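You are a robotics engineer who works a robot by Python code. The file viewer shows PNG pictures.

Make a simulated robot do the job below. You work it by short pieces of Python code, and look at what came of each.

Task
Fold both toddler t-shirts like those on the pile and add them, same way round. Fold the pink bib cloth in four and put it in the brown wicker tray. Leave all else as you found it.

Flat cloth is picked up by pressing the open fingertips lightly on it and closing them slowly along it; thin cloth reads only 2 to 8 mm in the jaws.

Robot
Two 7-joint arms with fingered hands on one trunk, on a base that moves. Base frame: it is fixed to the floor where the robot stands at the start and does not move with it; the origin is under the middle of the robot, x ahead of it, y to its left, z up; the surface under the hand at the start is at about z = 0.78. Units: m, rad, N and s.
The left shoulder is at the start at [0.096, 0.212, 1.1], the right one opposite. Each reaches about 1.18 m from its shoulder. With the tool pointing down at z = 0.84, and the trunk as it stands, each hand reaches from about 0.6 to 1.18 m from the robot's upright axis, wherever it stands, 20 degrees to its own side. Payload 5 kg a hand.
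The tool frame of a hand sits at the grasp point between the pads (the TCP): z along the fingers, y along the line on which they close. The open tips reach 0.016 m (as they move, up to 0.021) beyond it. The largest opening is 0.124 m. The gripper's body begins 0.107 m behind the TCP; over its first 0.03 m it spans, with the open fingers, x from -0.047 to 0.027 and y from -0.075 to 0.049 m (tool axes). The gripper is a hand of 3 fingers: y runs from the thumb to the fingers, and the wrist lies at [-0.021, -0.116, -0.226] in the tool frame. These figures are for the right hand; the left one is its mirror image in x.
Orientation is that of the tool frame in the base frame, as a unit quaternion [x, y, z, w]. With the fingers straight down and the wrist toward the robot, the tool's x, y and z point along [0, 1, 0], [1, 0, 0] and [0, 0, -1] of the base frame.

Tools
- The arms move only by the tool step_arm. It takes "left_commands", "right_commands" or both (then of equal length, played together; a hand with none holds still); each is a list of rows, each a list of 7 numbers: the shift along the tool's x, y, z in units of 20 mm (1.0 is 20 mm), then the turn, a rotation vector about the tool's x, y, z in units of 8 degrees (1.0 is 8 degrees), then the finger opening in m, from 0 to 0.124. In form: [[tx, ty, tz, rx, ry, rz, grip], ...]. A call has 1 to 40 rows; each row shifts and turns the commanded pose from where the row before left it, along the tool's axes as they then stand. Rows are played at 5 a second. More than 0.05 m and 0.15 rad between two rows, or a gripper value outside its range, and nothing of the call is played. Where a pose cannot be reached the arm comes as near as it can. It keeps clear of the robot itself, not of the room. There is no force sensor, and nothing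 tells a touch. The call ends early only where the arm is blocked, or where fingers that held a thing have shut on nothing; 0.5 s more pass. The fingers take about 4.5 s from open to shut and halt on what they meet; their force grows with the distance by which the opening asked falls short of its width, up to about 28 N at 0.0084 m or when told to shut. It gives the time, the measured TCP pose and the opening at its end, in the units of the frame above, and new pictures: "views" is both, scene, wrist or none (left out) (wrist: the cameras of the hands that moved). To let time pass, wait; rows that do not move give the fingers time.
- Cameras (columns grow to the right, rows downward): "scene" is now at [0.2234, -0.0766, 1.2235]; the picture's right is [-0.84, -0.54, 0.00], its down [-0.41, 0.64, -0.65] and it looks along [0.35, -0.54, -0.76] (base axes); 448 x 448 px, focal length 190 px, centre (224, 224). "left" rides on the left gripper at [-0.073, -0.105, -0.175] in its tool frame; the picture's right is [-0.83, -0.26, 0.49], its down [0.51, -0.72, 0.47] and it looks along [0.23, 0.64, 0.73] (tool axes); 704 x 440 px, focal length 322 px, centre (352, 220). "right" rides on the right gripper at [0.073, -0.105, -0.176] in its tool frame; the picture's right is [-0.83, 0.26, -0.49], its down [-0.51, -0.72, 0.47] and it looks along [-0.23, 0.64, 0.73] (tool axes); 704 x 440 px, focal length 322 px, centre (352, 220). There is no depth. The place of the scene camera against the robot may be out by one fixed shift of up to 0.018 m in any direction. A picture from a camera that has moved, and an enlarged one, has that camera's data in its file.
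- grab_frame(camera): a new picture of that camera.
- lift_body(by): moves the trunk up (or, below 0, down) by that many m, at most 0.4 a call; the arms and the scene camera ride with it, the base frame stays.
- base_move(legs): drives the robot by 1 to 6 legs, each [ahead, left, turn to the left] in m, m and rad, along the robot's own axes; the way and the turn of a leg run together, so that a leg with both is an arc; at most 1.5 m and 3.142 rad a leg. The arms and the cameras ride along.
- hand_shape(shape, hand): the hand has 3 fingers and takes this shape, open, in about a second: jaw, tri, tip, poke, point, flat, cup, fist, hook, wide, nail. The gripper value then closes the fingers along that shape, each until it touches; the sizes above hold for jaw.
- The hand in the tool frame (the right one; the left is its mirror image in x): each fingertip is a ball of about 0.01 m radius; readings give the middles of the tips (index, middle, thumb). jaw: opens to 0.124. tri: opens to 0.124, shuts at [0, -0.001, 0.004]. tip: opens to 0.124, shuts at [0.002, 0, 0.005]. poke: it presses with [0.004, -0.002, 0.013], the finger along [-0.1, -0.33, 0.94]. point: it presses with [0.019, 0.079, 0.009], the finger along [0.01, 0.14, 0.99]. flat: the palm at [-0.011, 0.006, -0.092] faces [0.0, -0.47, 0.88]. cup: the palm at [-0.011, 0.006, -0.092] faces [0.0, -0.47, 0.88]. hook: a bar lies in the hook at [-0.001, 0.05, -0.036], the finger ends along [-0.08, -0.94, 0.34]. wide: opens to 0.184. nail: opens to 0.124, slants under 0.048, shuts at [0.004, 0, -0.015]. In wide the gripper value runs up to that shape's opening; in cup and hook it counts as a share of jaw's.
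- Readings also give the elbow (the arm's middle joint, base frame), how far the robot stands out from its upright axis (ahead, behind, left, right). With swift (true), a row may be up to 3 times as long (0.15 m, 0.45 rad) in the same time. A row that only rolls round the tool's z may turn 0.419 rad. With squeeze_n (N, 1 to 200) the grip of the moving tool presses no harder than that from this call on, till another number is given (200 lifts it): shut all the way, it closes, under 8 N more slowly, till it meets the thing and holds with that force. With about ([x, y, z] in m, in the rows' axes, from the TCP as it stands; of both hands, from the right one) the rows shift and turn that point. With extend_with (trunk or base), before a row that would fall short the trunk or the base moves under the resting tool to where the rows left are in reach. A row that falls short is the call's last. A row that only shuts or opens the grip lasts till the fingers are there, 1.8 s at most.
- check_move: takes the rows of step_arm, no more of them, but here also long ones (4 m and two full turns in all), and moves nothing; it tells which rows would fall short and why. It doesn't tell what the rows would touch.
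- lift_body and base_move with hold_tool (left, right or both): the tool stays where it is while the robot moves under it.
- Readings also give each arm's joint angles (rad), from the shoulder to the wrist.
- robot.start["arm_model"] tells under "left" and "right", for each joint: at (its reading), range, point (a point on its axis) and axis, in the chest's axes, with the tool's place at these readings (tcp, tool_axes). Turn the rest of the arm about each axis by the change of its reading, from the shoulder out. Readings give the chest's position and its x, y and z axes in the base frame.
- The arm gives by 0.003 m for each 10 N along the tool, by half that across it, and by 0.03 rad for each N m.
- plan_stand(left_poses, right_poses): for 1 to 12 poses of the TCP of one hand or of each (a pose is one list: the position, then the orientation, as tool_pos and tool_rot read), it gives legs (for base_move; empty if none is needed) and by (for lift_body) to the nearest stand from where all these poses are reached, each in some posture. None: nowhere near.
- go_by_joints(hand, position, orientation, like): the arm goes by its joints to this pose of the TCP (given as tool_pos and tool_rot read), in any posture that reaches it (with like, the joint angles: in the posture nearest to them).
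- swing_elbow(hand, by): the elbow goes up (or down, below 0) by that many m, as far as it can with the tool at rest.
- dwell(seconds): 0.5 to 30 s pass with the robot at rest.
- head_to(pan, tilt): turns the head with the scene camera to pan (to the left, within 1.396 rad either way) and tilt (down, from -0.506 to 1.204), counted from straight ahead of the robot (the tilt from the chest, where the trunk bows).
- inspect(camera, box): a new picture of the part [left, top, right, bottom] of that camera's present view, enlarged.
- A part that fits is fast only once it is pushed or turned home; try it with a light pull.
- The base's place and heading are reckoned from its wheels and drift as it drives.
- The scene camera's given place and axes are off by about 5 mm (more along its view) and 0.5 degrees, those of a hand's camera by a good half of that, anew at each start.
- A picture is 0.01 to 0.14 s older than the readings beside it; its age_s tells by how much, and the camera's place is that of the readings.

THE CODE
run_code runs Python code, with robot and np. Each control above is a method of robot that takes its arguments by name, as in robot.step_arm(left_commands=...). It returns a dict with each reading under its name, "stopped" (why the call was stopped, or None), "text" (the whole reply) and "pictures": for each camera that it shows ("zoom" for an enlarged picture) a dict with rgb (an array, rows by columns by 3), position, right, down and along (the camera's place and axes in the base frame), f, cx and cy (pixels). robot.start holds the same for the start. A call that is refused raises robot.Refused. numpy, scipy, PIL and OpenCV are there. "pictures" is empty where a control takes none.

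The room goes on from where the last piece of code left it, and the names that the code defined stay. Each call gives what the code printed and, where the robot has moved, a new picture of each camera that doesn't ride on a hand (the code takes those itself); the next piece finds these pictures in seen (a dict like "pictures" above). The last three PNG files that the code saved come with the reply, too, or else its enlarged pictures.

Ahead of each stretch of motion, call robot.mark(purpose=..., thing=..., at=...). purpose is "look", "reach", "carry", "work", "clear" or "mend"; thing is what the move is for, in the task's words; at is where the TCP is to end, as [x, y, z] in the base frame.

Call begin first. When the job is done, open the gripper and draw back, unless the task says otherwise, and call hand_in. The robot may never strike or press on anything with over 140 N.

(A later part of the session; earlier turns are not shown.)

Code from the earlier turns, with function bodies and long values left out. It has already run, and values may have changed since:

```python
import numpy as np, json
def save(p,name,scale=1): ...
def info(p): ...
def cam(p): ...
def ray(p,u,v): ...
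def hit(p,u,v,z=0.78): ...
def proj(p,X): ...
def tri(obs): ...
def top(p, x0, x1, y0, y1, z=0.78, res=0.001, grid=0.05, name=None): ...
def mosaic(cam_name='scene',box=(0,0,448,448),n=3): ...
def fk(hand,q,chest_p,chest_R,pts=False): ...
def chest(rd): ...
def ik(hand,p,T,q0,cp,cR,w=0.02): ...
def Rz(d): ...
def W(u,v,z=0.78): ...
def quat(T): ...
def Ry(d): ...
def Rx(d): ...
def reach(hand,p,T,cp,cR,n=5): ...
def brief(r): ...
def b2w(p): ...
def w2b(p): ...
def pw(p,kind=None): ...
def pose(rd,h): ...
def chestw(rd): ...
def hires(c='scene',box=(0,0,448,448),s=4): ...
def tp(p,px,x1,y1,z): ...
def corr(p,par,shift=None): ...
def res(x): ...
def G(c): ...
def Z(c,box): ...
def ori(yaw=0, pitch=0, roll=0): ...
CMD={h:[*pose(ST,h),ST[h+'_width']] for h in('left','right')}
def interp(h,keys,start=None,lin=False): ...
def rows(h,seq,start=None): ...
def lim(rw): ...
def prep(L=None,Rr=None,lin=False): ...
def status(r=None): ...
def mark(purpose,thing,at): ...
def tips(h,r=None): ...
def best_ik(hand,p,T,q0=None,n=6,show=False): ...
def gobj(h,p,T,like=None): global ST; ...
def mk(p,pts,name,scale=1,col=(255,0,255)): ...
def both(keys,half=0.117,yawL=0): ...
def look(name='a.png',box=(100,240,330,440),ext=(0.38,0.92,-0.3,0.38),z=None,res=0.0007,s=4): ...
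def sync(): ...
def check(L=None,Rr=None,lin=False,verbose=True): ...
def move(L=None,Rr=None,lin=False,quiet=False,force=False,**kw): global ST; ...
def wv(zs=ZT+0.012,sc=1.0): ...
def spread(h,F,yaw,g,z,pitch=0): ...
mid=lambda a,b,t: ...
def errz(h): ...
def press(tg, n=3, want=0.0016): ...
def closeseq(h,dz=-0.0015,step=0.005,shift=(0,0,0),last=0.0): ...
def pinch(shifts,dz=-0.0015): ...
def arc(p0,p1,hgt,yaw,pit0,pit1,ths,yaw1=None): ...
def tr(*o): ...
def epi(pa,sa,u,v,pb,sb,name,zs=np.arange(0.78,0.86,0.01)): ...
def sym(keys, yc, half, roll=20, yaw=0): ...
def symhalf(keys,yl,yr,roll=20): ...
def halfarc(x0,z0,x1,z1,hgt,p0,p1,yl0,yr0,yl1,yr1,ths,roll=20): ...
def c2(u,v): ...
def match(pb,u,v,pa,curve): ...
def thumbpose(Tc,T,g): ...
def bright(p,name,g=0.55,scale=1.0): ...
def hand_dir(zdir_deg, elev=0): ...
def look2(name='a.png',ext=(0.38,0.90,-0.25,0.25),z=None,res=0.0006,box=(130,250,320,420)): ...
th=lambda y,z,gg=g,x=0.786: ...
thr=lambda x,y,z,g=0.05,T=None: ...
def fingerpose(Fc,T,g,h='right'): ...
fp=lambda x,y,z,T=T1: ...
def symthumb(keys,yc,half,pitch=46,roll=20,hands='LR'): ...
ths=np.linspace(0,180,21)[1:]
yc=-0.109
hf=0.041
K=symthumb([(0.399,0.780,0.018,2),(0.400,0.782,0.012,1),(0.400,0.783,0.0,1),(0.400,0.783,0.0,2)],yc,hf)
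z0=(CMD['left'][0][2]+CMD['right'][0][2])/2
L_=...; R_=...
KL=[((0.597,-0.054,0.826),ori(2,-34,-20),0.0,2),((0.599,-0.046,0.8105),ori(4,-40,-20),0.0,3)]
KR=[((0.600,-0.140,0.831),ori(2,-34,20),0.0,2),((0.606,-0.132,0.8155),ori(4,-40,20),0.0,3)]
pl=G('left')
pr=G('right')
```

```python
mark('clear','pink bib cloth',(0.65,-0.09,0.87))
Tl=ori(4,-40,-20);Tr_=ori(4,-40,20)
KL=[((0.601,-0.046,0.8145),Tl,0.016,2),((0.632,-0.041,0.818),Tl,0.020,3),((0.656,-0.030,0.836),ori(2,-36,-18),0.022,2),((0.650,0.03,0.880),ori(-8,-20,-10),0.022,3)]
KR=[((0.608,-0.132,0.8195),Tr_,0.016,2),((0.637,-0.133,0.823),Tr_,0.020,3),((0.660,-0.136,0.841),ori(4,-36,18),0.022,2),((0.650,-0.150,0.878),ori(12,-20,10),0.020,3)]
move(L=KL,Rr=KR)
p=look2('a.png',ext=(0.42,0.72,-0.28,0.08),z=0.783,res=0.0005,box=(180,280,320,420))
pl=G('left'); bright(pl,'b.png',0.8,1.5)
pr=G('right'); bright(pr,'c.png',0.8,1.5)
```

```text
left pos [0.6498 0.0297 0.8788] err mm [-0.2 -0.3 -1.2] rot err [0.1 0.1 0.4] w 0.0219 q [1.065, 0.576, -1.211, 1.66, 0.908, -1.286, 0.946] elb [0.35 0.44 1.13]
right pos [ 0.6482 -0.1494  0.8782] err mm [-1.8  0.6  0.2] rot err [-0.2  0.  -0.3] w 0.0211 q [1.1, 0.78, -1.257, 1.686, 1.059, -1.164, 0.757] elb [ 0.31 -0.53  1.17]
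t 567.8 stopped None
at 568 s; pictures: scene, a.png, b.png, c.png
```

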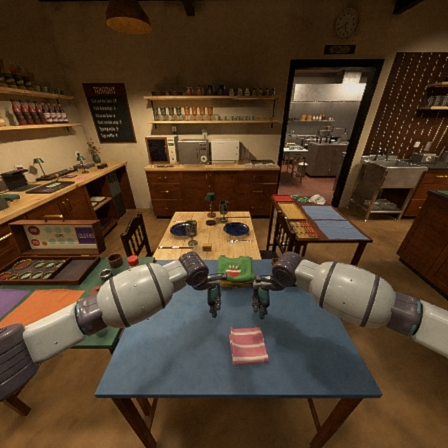

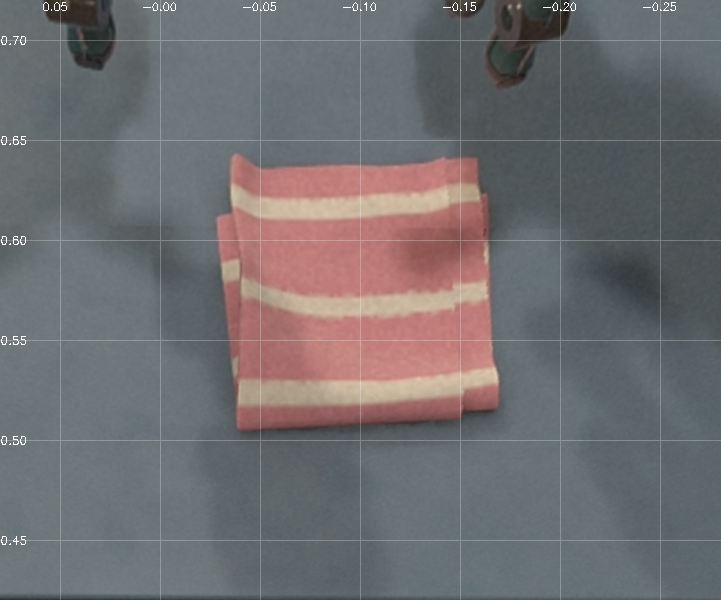

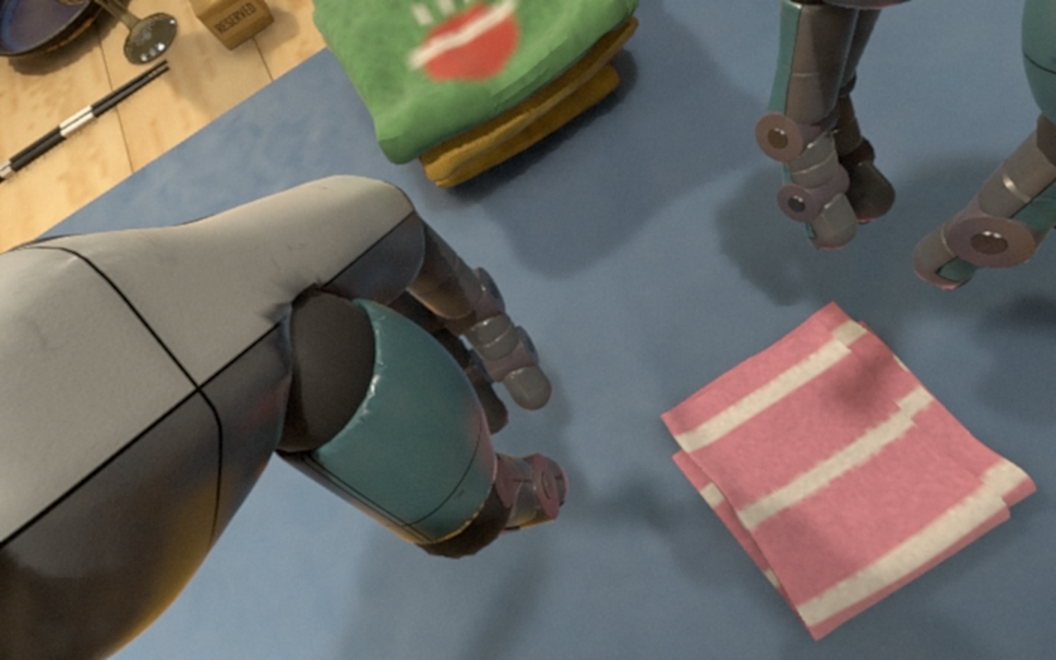

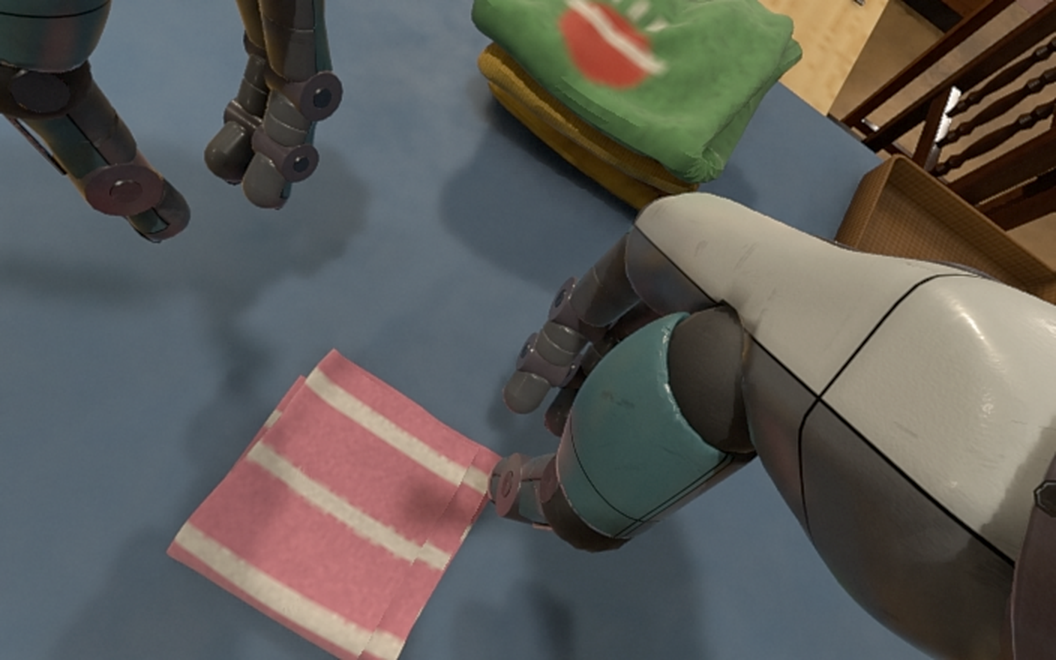

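```python
mark('reach','pink bib cloth',(0.583,-0.100,0.80))
KL=[((0.59,0.16,0.915),ori(-14,-4,-4),0.03,5),((0.52,0.26,0.935),ori(-18,10,0),0.04,5)]
KR=[((0.597,-0.110,0.842),ori(7,-5,2),0.025,5),((0.583,-0.100,0.810),ori(4,1.5,0),0.025,5)]
move(L=KL,Rr=KR,quiet=True); print(tips('right'))
press({'right':(0.583,-0.100,0.7975)},2,want=0.001)
zr=CMD['right'][0][2]
mark('carry','pink bib cloth',(0.460,-0.22,zr))
move(Rr=[((0.460,-0.22,zr),ori(0,1.5,0),0.025,11)])
p=look2('a.png',ext=(0.35,0.65,-0.38,-0.05),z=0.783,res=0.0005,box=(200,300,350,448))
pr=G('right'); bright(pr,'c.png',0.8,1.5)
```

```text
[[ 0.60341678 -0.0894927   0.80568728]
 [ 0.60541706 -0.11331254  0.8067237 ]
 [ 0.55902305 -0.10036351  0.80497195]]
{'right': (np.float64(0.7975), np.float64(0.9))}
left pos [0.5191 0.2596 0.9343] err mm [-0.9 -0.4 -0.7] rot err [-0.1  0.  -0.1] w 0.0405 q [0.749, 1.297, -1.136, 2.265, 0.37, -0.77, 1.021] elb [0.11 0.66 1.25]
right pos [ 0.4577 -0.2184  0.7986] err mm [-2.3  1.6  1.1] rot err [ 0.3 -0.3 -0.1] w 0.0243 q [0.702, 1.08, -1.36, 2.201, 0.08, -1.119, 1.443] elb [ 0.15 -0.62  1.16]
t 574.1 stopped None
at 574 s; pictures: scene, a.png, c.png
```

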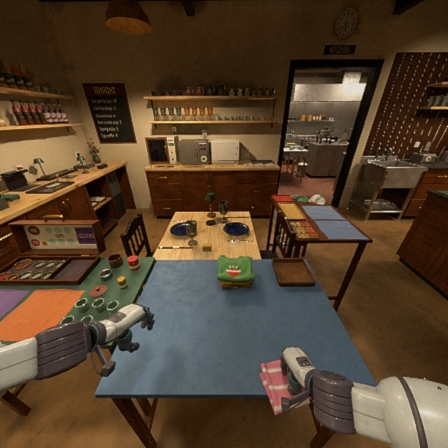

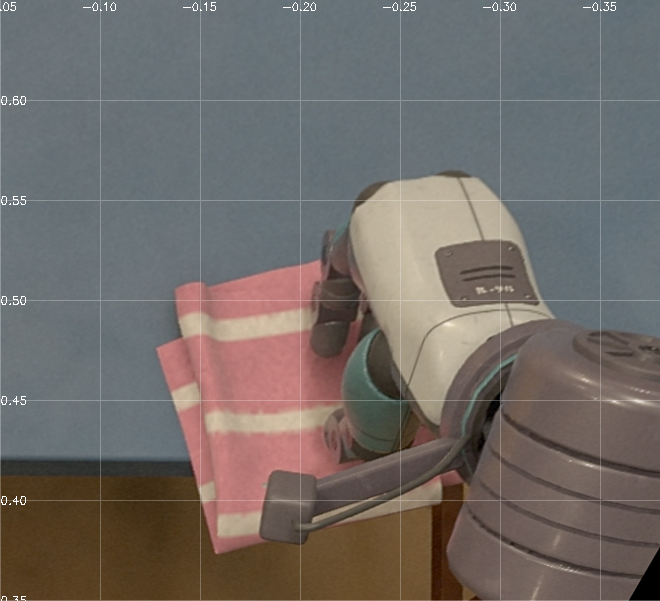

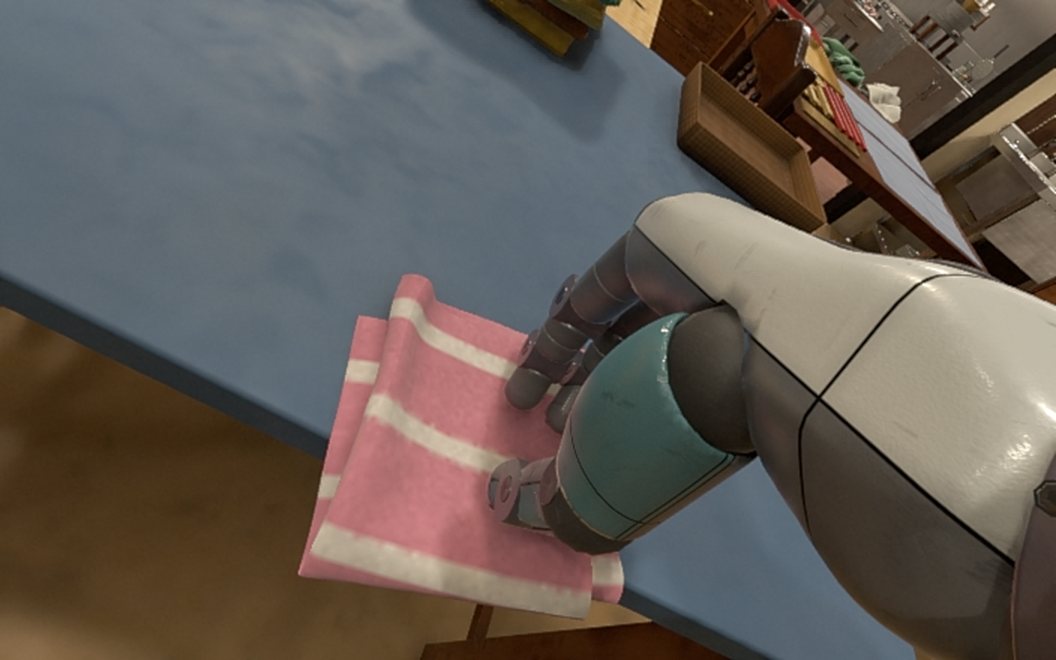

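```python
Tb=ori(13,48,8)
tb=lambda x,z,g,y=None: thumbpose((x,-0.212+(x-0.40)*np.tan(np.radians(13)) if y is None else y,z+0.0025),Tb,max(g,0.003))
mark('reach','pink bib cloth',tb(0.400,0.781,0))
KR=[((0.456,-0.22,0.822),ori(1,3,1),0.03,2),((0.40,-0.222,0.852),ori(7,22,5),0.05,4),((0.358,-0.224,0.824),ori(11,41,8),0.064,4),(tb(0.335,0.750,0.064),Tb,0.064,3)]
if check(Rr=KR):
    move(Rr=KR)
    p=look2('a.png',ext=(0.35,0.65,-0.38,-0.05),z=0.783,res=0.0005,box=(200,300,350,448))
    pr=G('right'); bright(pr,'c.png',0.8,1.5)
    print(tips('right'))
```

```text
rows 13 {'right': (0.019, 0.09)} every row is in reach
left pos [0.5198 0.2595 0.9345] err mm [-0.2 -0.5 -0.5] rot err [-0.1  0.  -0.1] w 0.0405 q [0.749, 1.297, -1.136, 2.265, 0.37, -0.77, 1.021] elb [0.11 0.66 1.25]
right pos [ 0.3582 -0.2188  0.7857] err mm [-2.5  2.7 -0.4] rot err [ 0.1 -0.3 -0. ] w 0.0613 q [0.265, 1.147, -1.445, 2.011, -1.59, -1.07, 2.4] elb [ 0.04 -0.63  1.15]
t 577.2 stopped None
[[ 0.38525902 -0.2028979   0.8134059 ]
 [ 0.39378955 -0.22395473  0.81219356]
 [ 0.3335147  -0.22384688  0.75241873]]
at 577 s; pictures: scene, a.png, c.png
```

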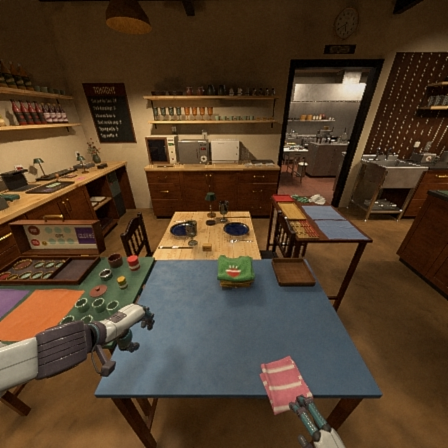

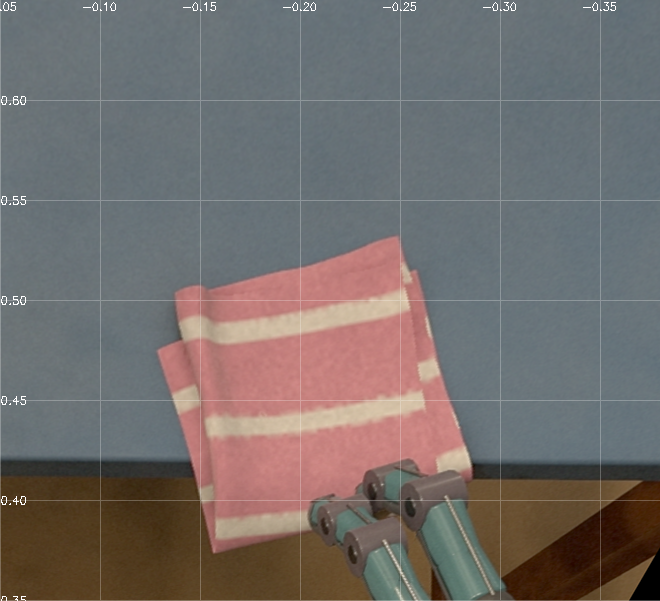

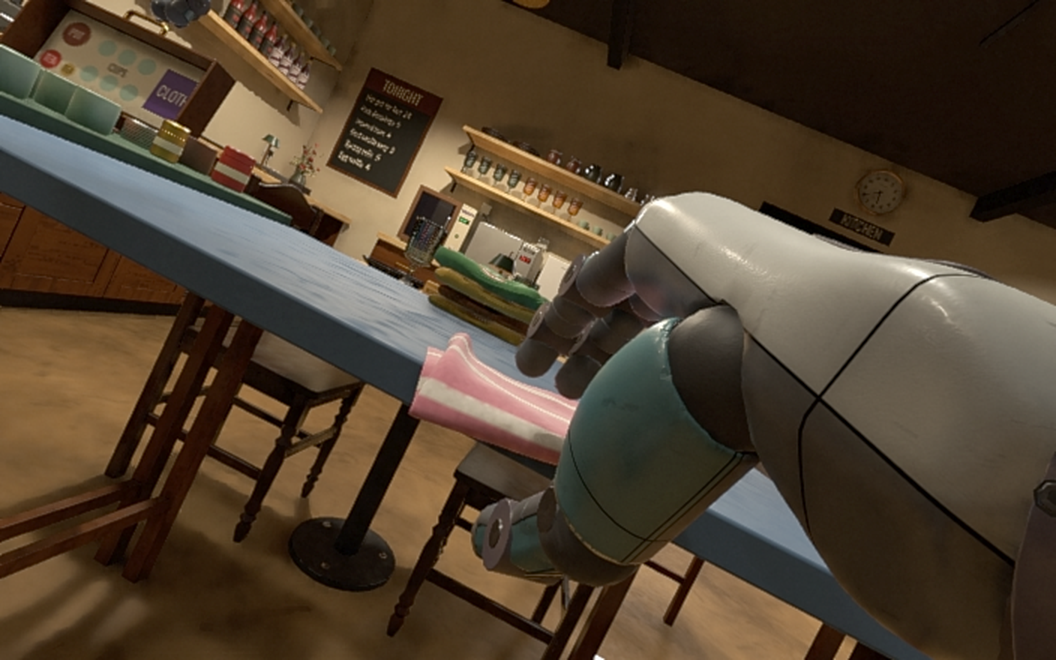

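```python
move(Rr=[(tb(0.375,0.747,0.068),Tb,0.068,3),(tb(0.403,0.749,0.066),Tb,0.066,3),(tb(0.403,0.764,0.046),Tb,0.046,3),(tb(0.402,0.776,0.026),Tb,0.026,3),(tb(0.402,0.781,0.012),Tb,0.012,3)],quiet=True)
move(Rr=[(tb(0.402,0.782,0.0),Tb,0.0,1),(tb(0.402,0.782,0.0),Tb,0.0,2)])
p=hires('scene',(245,345,345,440),6); bright(p,'a.png',0.8,1.5)
pr=G('right'); bright(pr,'c.png',0.8,1.5)
pt=hires('scene',(262,250,325,295),6); top(pt,0.80,1.12,-0.55,-0.22,z=0.82,res=0.0005,name='b.png')
```

```text
left pos [0.5195 0.2597 0.9342] err mm [-0.5 -0.3 -0.8] rot err [-0.1  0.  -0.1] w 0.0405 q [0.749, 1.297, -1.136, 2.265, 0.37, -0.77, 1.021] elb [0.11 0.66 1.25]
right pos [ 0.4053 -0.2088  0.7962] err mm [-2.4  1.9  0.8] rot err [-0.  -0.1 -0.1] w 0.0 q [0.328, 1.126, -1.412, 2.011, -1.513, -0.998, 2.367] elb [ 0.06 -0.63  1.14]
t 581.8 stopped None
at 582 s; pictures: scene, a.png, c.png, b.png
```

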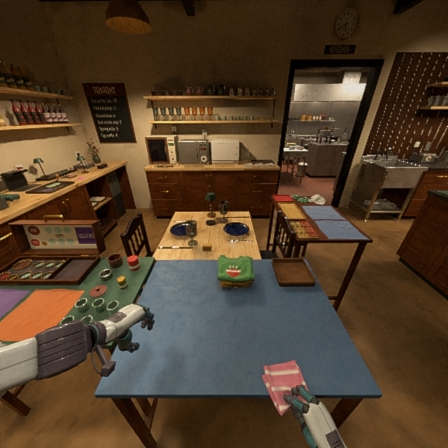

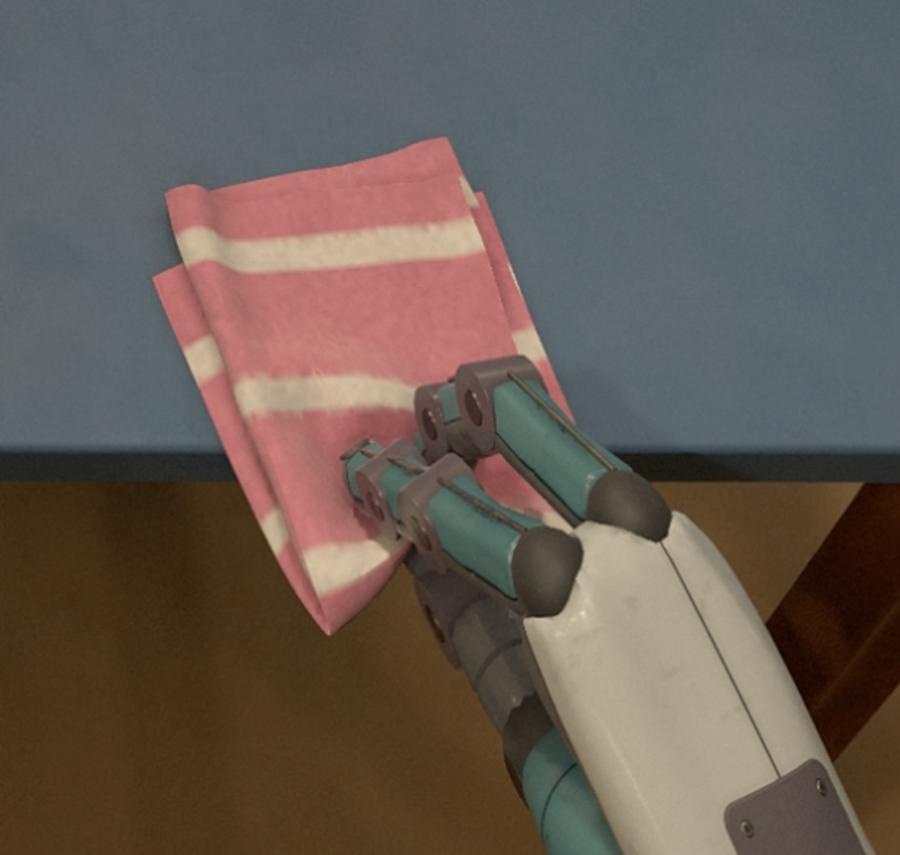

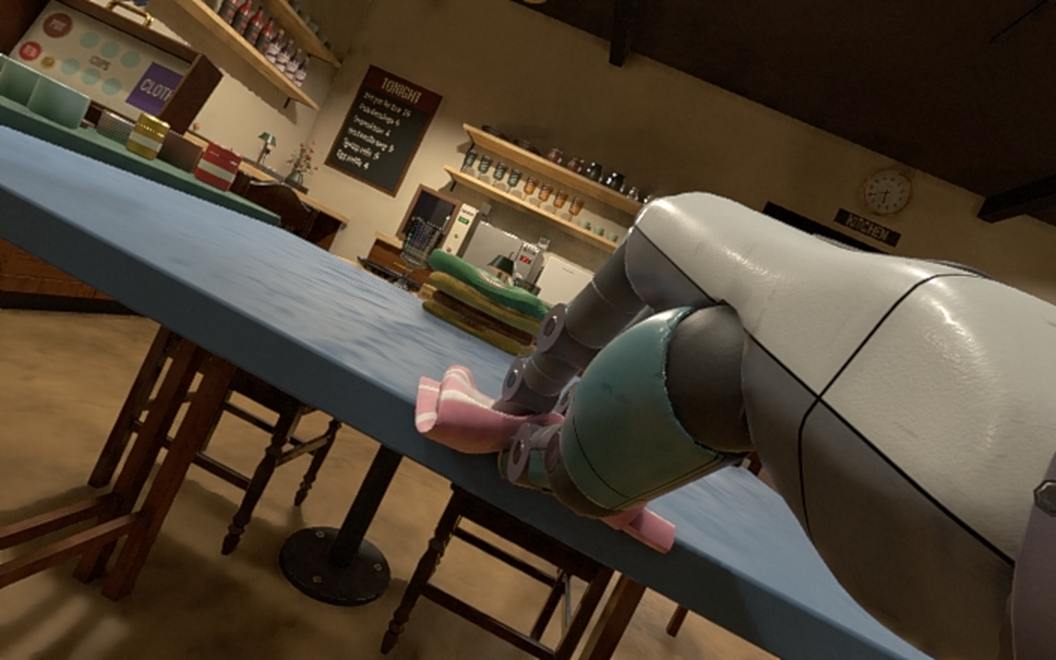

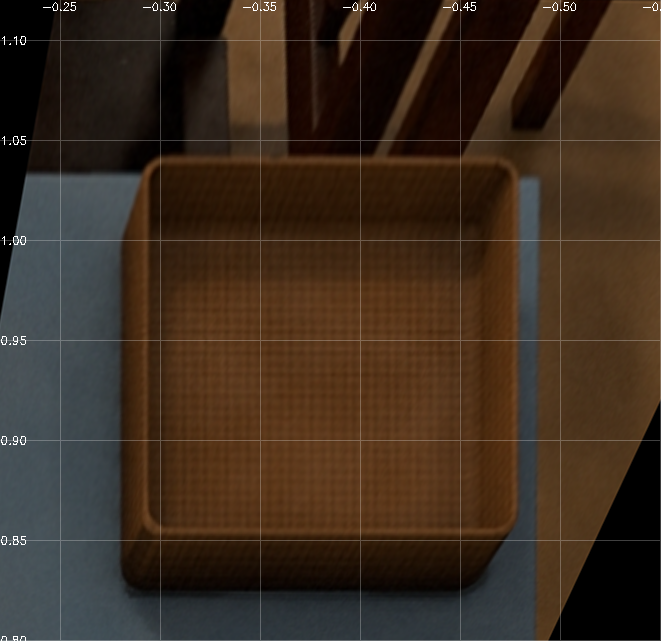

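```python
mark('carry','pink bib cloth',(0.917,-0.385,0.818))
K1=[((0.425,-0.212,0.865),ori(12,48,8),0.0,4),((0.50,-0.235,0.945),ori(9,48,6),0.0,5),((0.74,-0.34,0.975),ori(3,46,3),0.0,10),((0.93,-0.383,0.965),ori(0,44,0),0.0,8),((0.985,-0.385,0.935),ori(0,42,0),0.0,4)]
K2=[((0.985,-0.385,0.900),ori(0,40,0),0.0,3),((0.957,-0.385,0.865),ori(0,32,0),0.0,3),((0.930,-0.385,0.838),ori(0,20,0),0.0,3),((0.917,-0.385,0.820),ori(0,10,0),0.0,3)]
if check(Rr=K1+K2):
    move(Rr=K1)
    p=hires('scene',(245,215,345,300),6); bright(p,'a.png',0.7,1.6)
    pr=G('right'); bright(pr,'c.png',0.7,1.5)
    pl=G('left'); bright(pl,'b.png',0.7,1.5)
```

```text
rows 43 {'right': (0.0287, 0.07)} every row is in reach
left pos [0.52   0.2596 0.934 ] err mm [ 0.  -0.4 -1. ] rot err [-0.1  0.  -0.1] w 0.0405 q [0.749, 1.295, -1.138, 2.264, 0.368, -0.77, 1.021] elb [0.11 0.66 1.25]
right pos [ 0.9814 -0.3849  0.9366] err mm [-3.6  0.1  1.6] rot err [ 0.  -0.1 -0.5] w 0.0 q [1.077, 0.7, -1.18, 1.037, -0.621, -0.309, 1.873] elb [ 0.33 -0.5   1.16]
t 589.0 stopped None
at 590 s; pictures: scene, a.png, c.png, b.png
```

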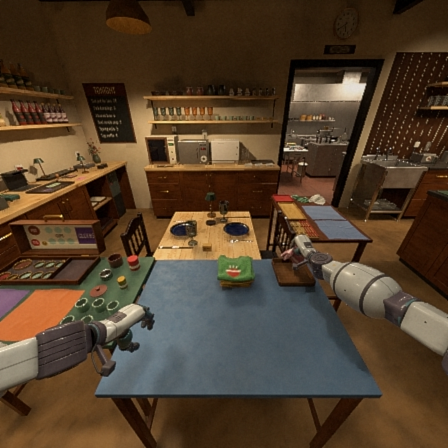

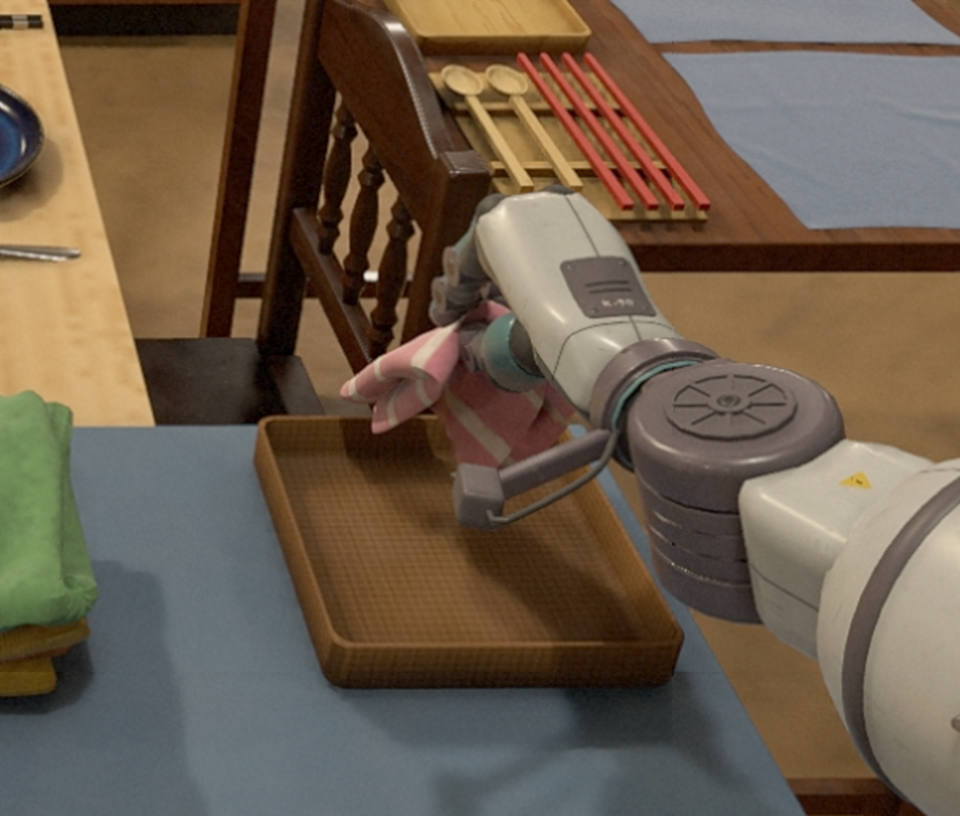

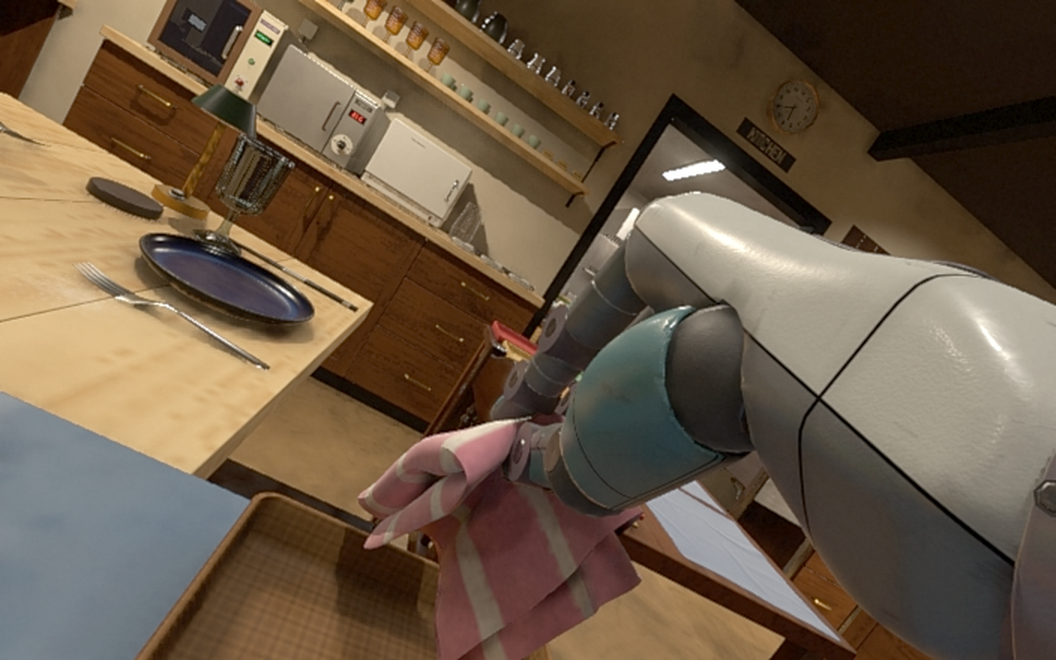

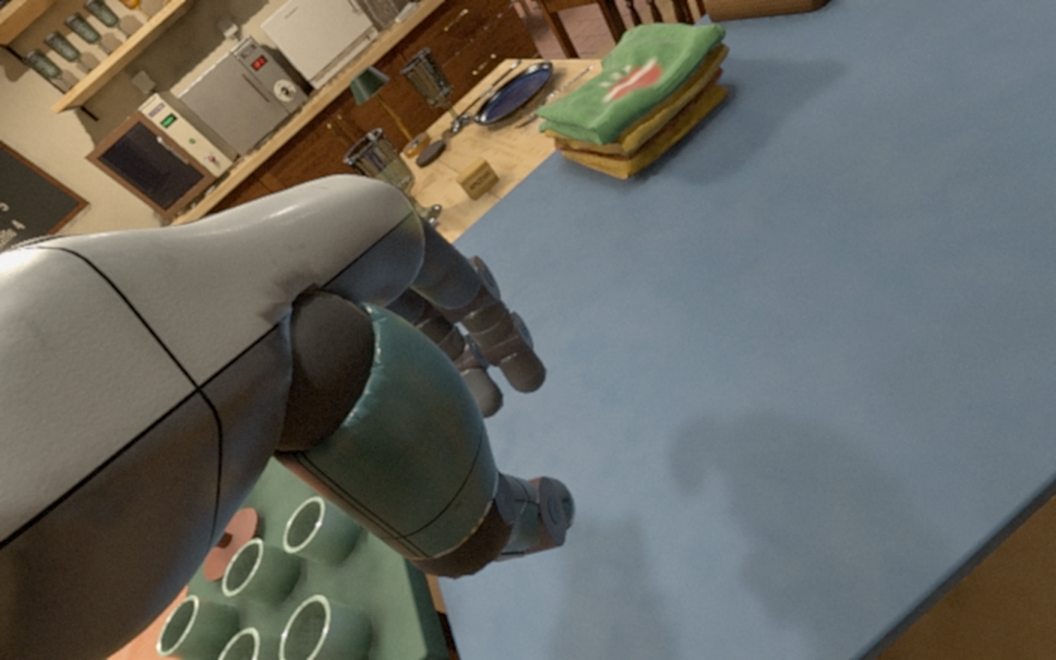

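```python
tr((p,1.6,342,392),(pr,1.5,360,498)); tr((p,1.6,373,431),(pr,1.5,365,547)); tr((p,1.6,435,377),(pr,1.5,465,470))
q=hires('scene',(272,243,315,280),6); bright(q,'a.png',0.6,3.5)
q3=hires('right',(220,260,450,440),4); bright(q3,'b.png',0.6,1.1)
```

```text
[ 1.0494 -0.3446  0.8313] [0.0009 0.0009]
[ 1.0197 -0.3565  0.8255] [0.0005 0.0005]
[ 0.9554 -0.3597  0.918 ] [0.0004 0.0004]
at 590 s; pictures: a.png, b.png
```

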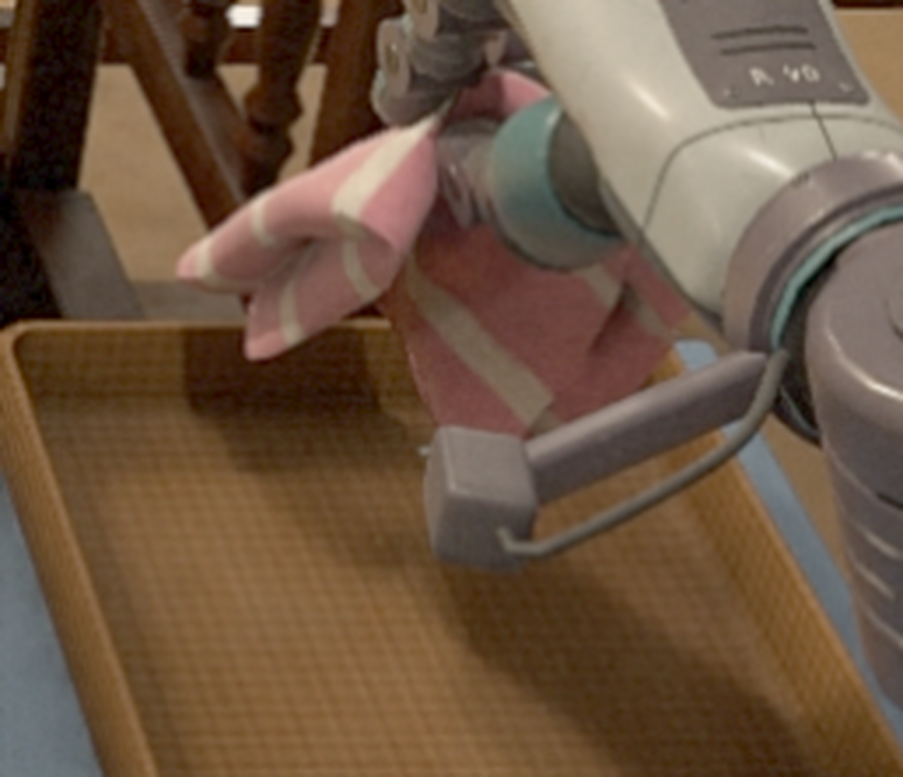

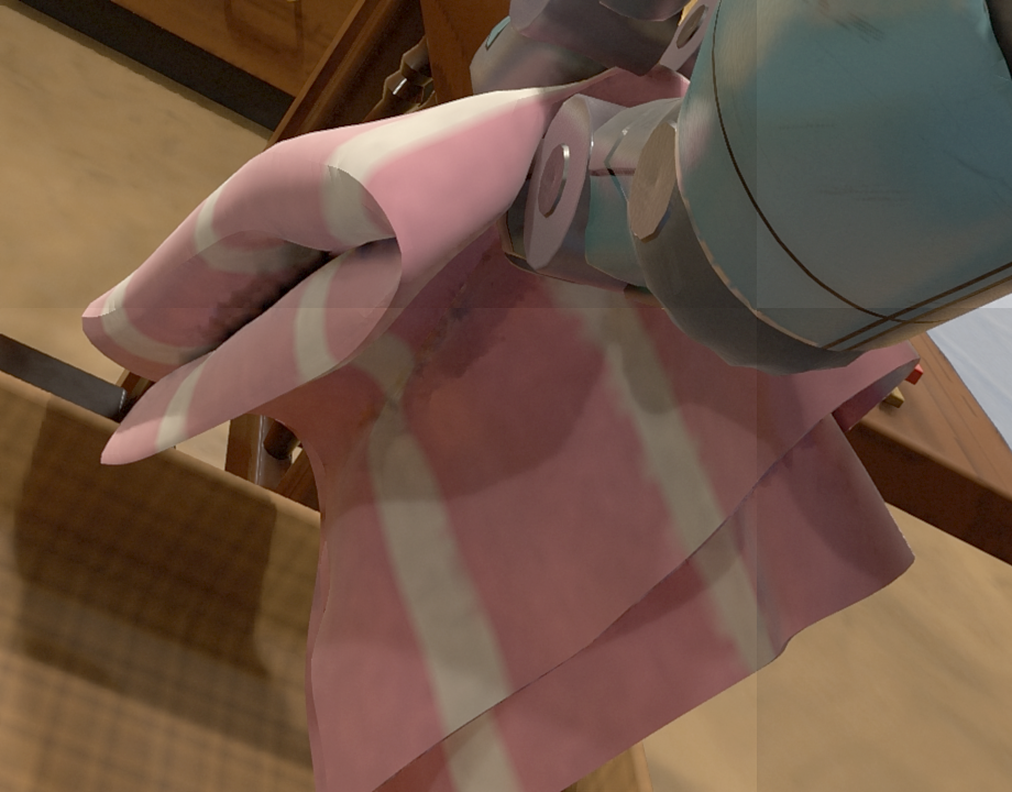

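```python
print('chair post',[hit(p,465/1.6,165/1.6,z).round(3) for z in (0.85,0.9,0.95,1.0)])
tr((p,1.6,465,160),(pr,1.5,500,360))
K2=[((1.016,-0.415,0.930),ori(0,45,0),0.0,3),((1.012,-0.417,0.903),ori(0,45,0),0.0,3),((0.975,-0.408,0.873),ori(0,38,0),0.0,4),((0.940,-0.394,0.842),ori(0,26,0),0.0,4)]
K3=[((0.919,-0.383,0.820),ori(0,12,0),0.0,3)]
check(Rr=K2+K3)
```

```text
chair post [array([ 1.285, -0.494,  0.85 ]), array([ 1.204, -0.459,  0.9  ]), array([ 1.124, -0.425,  0.95 ]), array([ 1.043, -0.39 ,  1.   ])]
[ 1.1455 -0.4124  0.9326] [0.022 0.022]
rows 17 {'right': (0.0207, 0.081)} every row is in reach
at 590 s; pictures: scene
```

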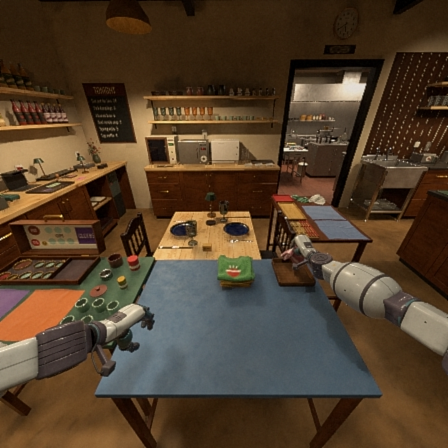

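```python
move(Rr=K2)
p=hires('scene',(262,240,335,300),6); bright(p,'a.png',0.6,2.2)
pr=G('right'); bright(pr,'c.png',0.7,1.5)
```

```text
left pos [0.5197 0.2598 0.9339] err mm [-0.3 -0.2 -1.1] rot err [-0.1  0.  -0.1] w 0.0405 q [0.749, 1.297, -1.136, 2.264, 0.37, -0.77, 1.021] elb [0.11 0.66 1.25]
right pos [ 0.9367 -0.3939  0.8432] err mm [-3.3  0.1  1.2] rot err [-0.1 -0.2 -0.3] w 0.0 q [0.733, 0.206, 0.129, 1.002, -2.684, 0.557, 2.733] elb [ 0.3  -0.31  1.01]
t 593.0 stopped None
at 593 s; pictures: scene, a.png, c.png
```

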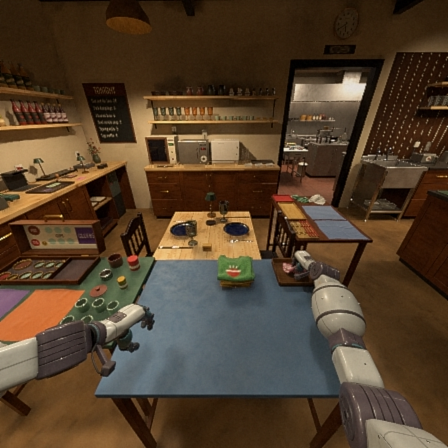

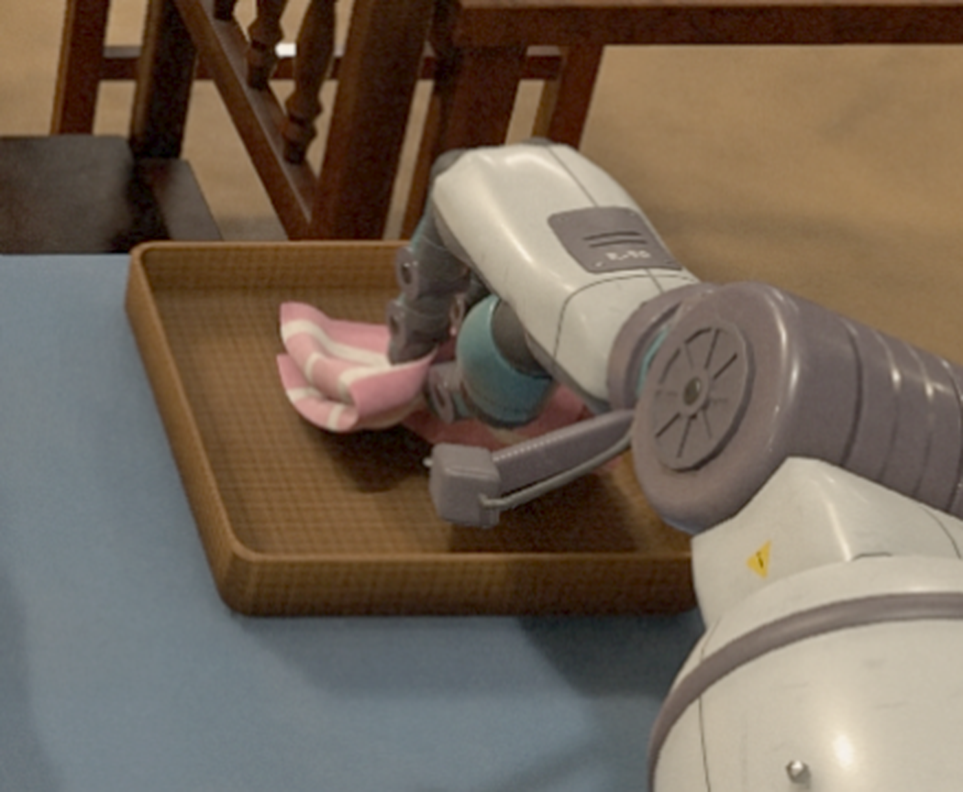

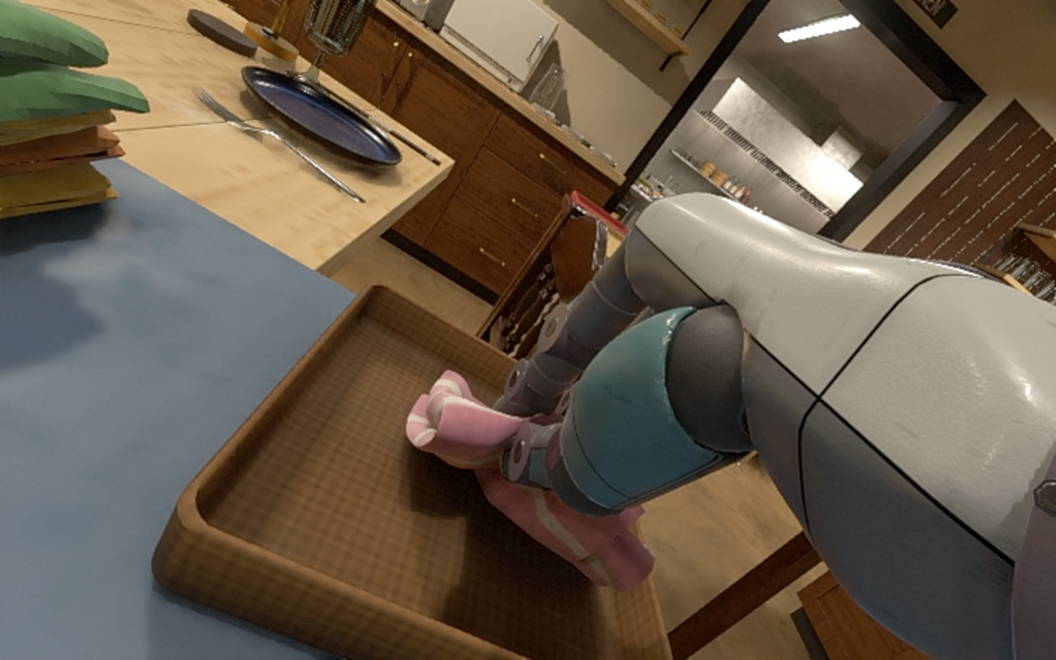

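```python
K3=[((0.926,-0.380,0.830),ori(0,19,0),0.0,2),((0.915,-0.368,0.818),ori(0,11,0),0.0,3)]
if check(Rr=K3):
    move(Rr=K3)
    p=hires('scene',(262,240,335,300),6); bright(p,'a.png',0.6,2.2)
    pr=G('right'); bright(pr,'c.png',0.7,1.5)
```

```text
rows 5 {'right': (0.0128, 0.061)} every row is in reach
left pos [0.5194 0.2595 0.934 ] err mm [-0.6 -0.5 -1. ] rot err [-0.1  0.  -0.1] w 0.0405 q [0.747, 1.295, -1.138, 2.262, 0.368, -0.768, 1.021] elb [0.11 0.66 1.25]
right pos [ 0.9115 -0.3686  0.819 ] err mm [-3.5 -0.6  1. ] rot err [-0.2 -0.  -0.3] w 0.0 q [0.778, 0.201, 0.068, 0.984, -2.862, 0.819, 2.923] elb [ 0.32 -0.31  1.02]
t 594.6 stopped None
at 595 s; pictures: scene, a.png, c.png
```

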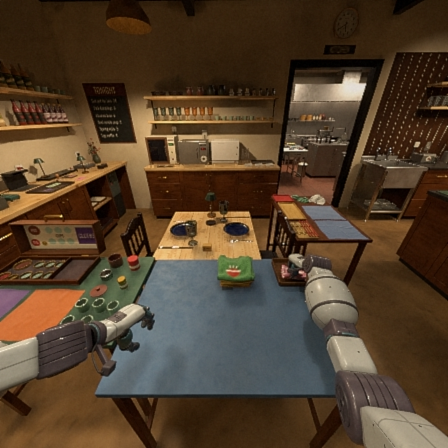

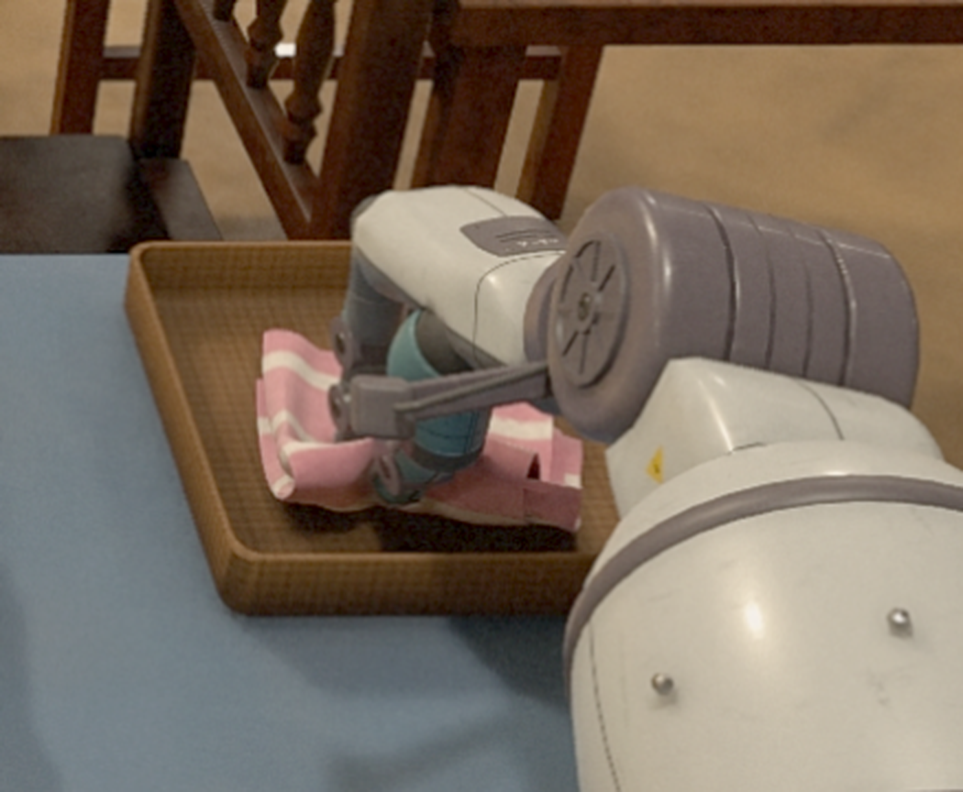

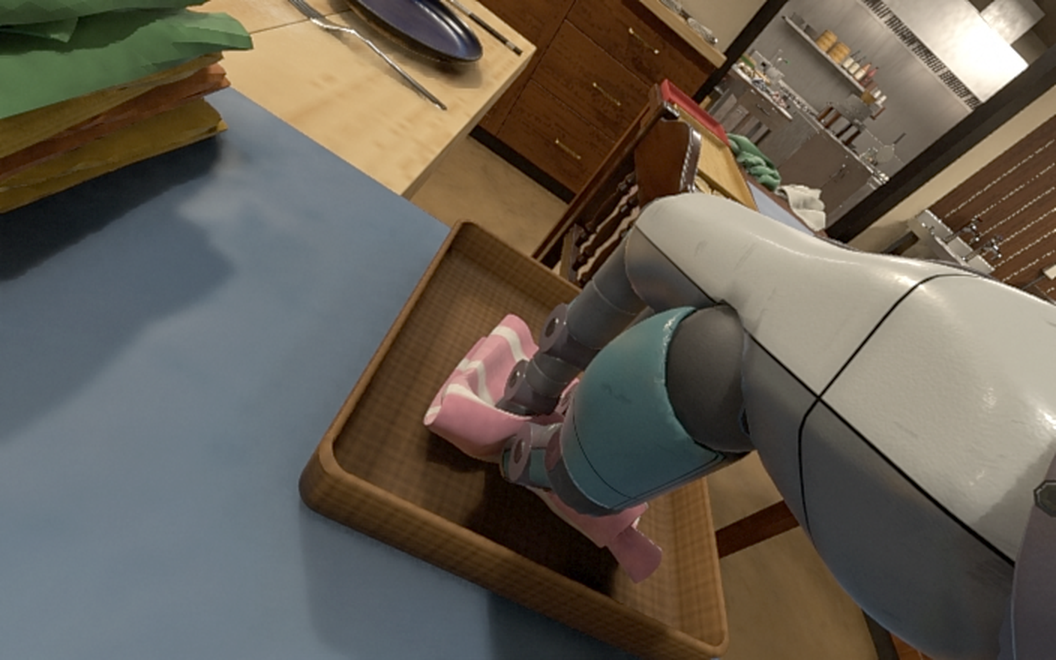

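```python
mark('clear','pink bib cloth',(0.62,-0.33,0.95))
K4=[((0.908,-0.368,0.823),ori(0,11,0),0.016,2),((0.898,-0.368,0.834),ori(0,11,0),0.024,2),((0.880,-0.366,0.865),ori(0,13,0),0.030,2),((0.76,-0.345,0.935),ori(3,24,2),0.04,5),((0.62,-0.33,0.950),ori(6,30,4),0.05,6)]
if check(Rr=K4):
    move(Rr=K4)
    p=hires('scene',(205,240,335,300),6); bright(p,'a.png',0.6,1.6)
    pr=G('right'); bright(pr,'c.png',0.7,1.5)
    q=dict(p); q['rgb']=255*(p['rgb']/255.)**0.65; top(q,0.80,1.10,-0.55,-0.22,z=0.79,res=0.0005,name='b.png')
```

```text
rows 17 {'right': (0.0318, 0.041)} every row is in reach
left pos [0.52   0.2596 0.9337] err mm [ 0.  -0.4 -1.3] rot err [-0.1  0.  -0.1] w 0.0405 q [0.747, 1.295, -1.138, 2.264, 0.368, -0.768, 1.021] elb [0.11 0.66 1.25]
right pos [ 0.6174 -0.3287  0.9511] err mm [-2.6  1.3  1.1] rot err [ 0.1 -0.3 -0.1] w 0.0473 q [0.065, 0.192, 0.281, 2.094, -2.539, 0.942, 2.859] elb [ 0.01 -0.31  0.91]
t 598.6 stopped None
at 599 s; pictures: scene, a.png, c.png, b.png
```

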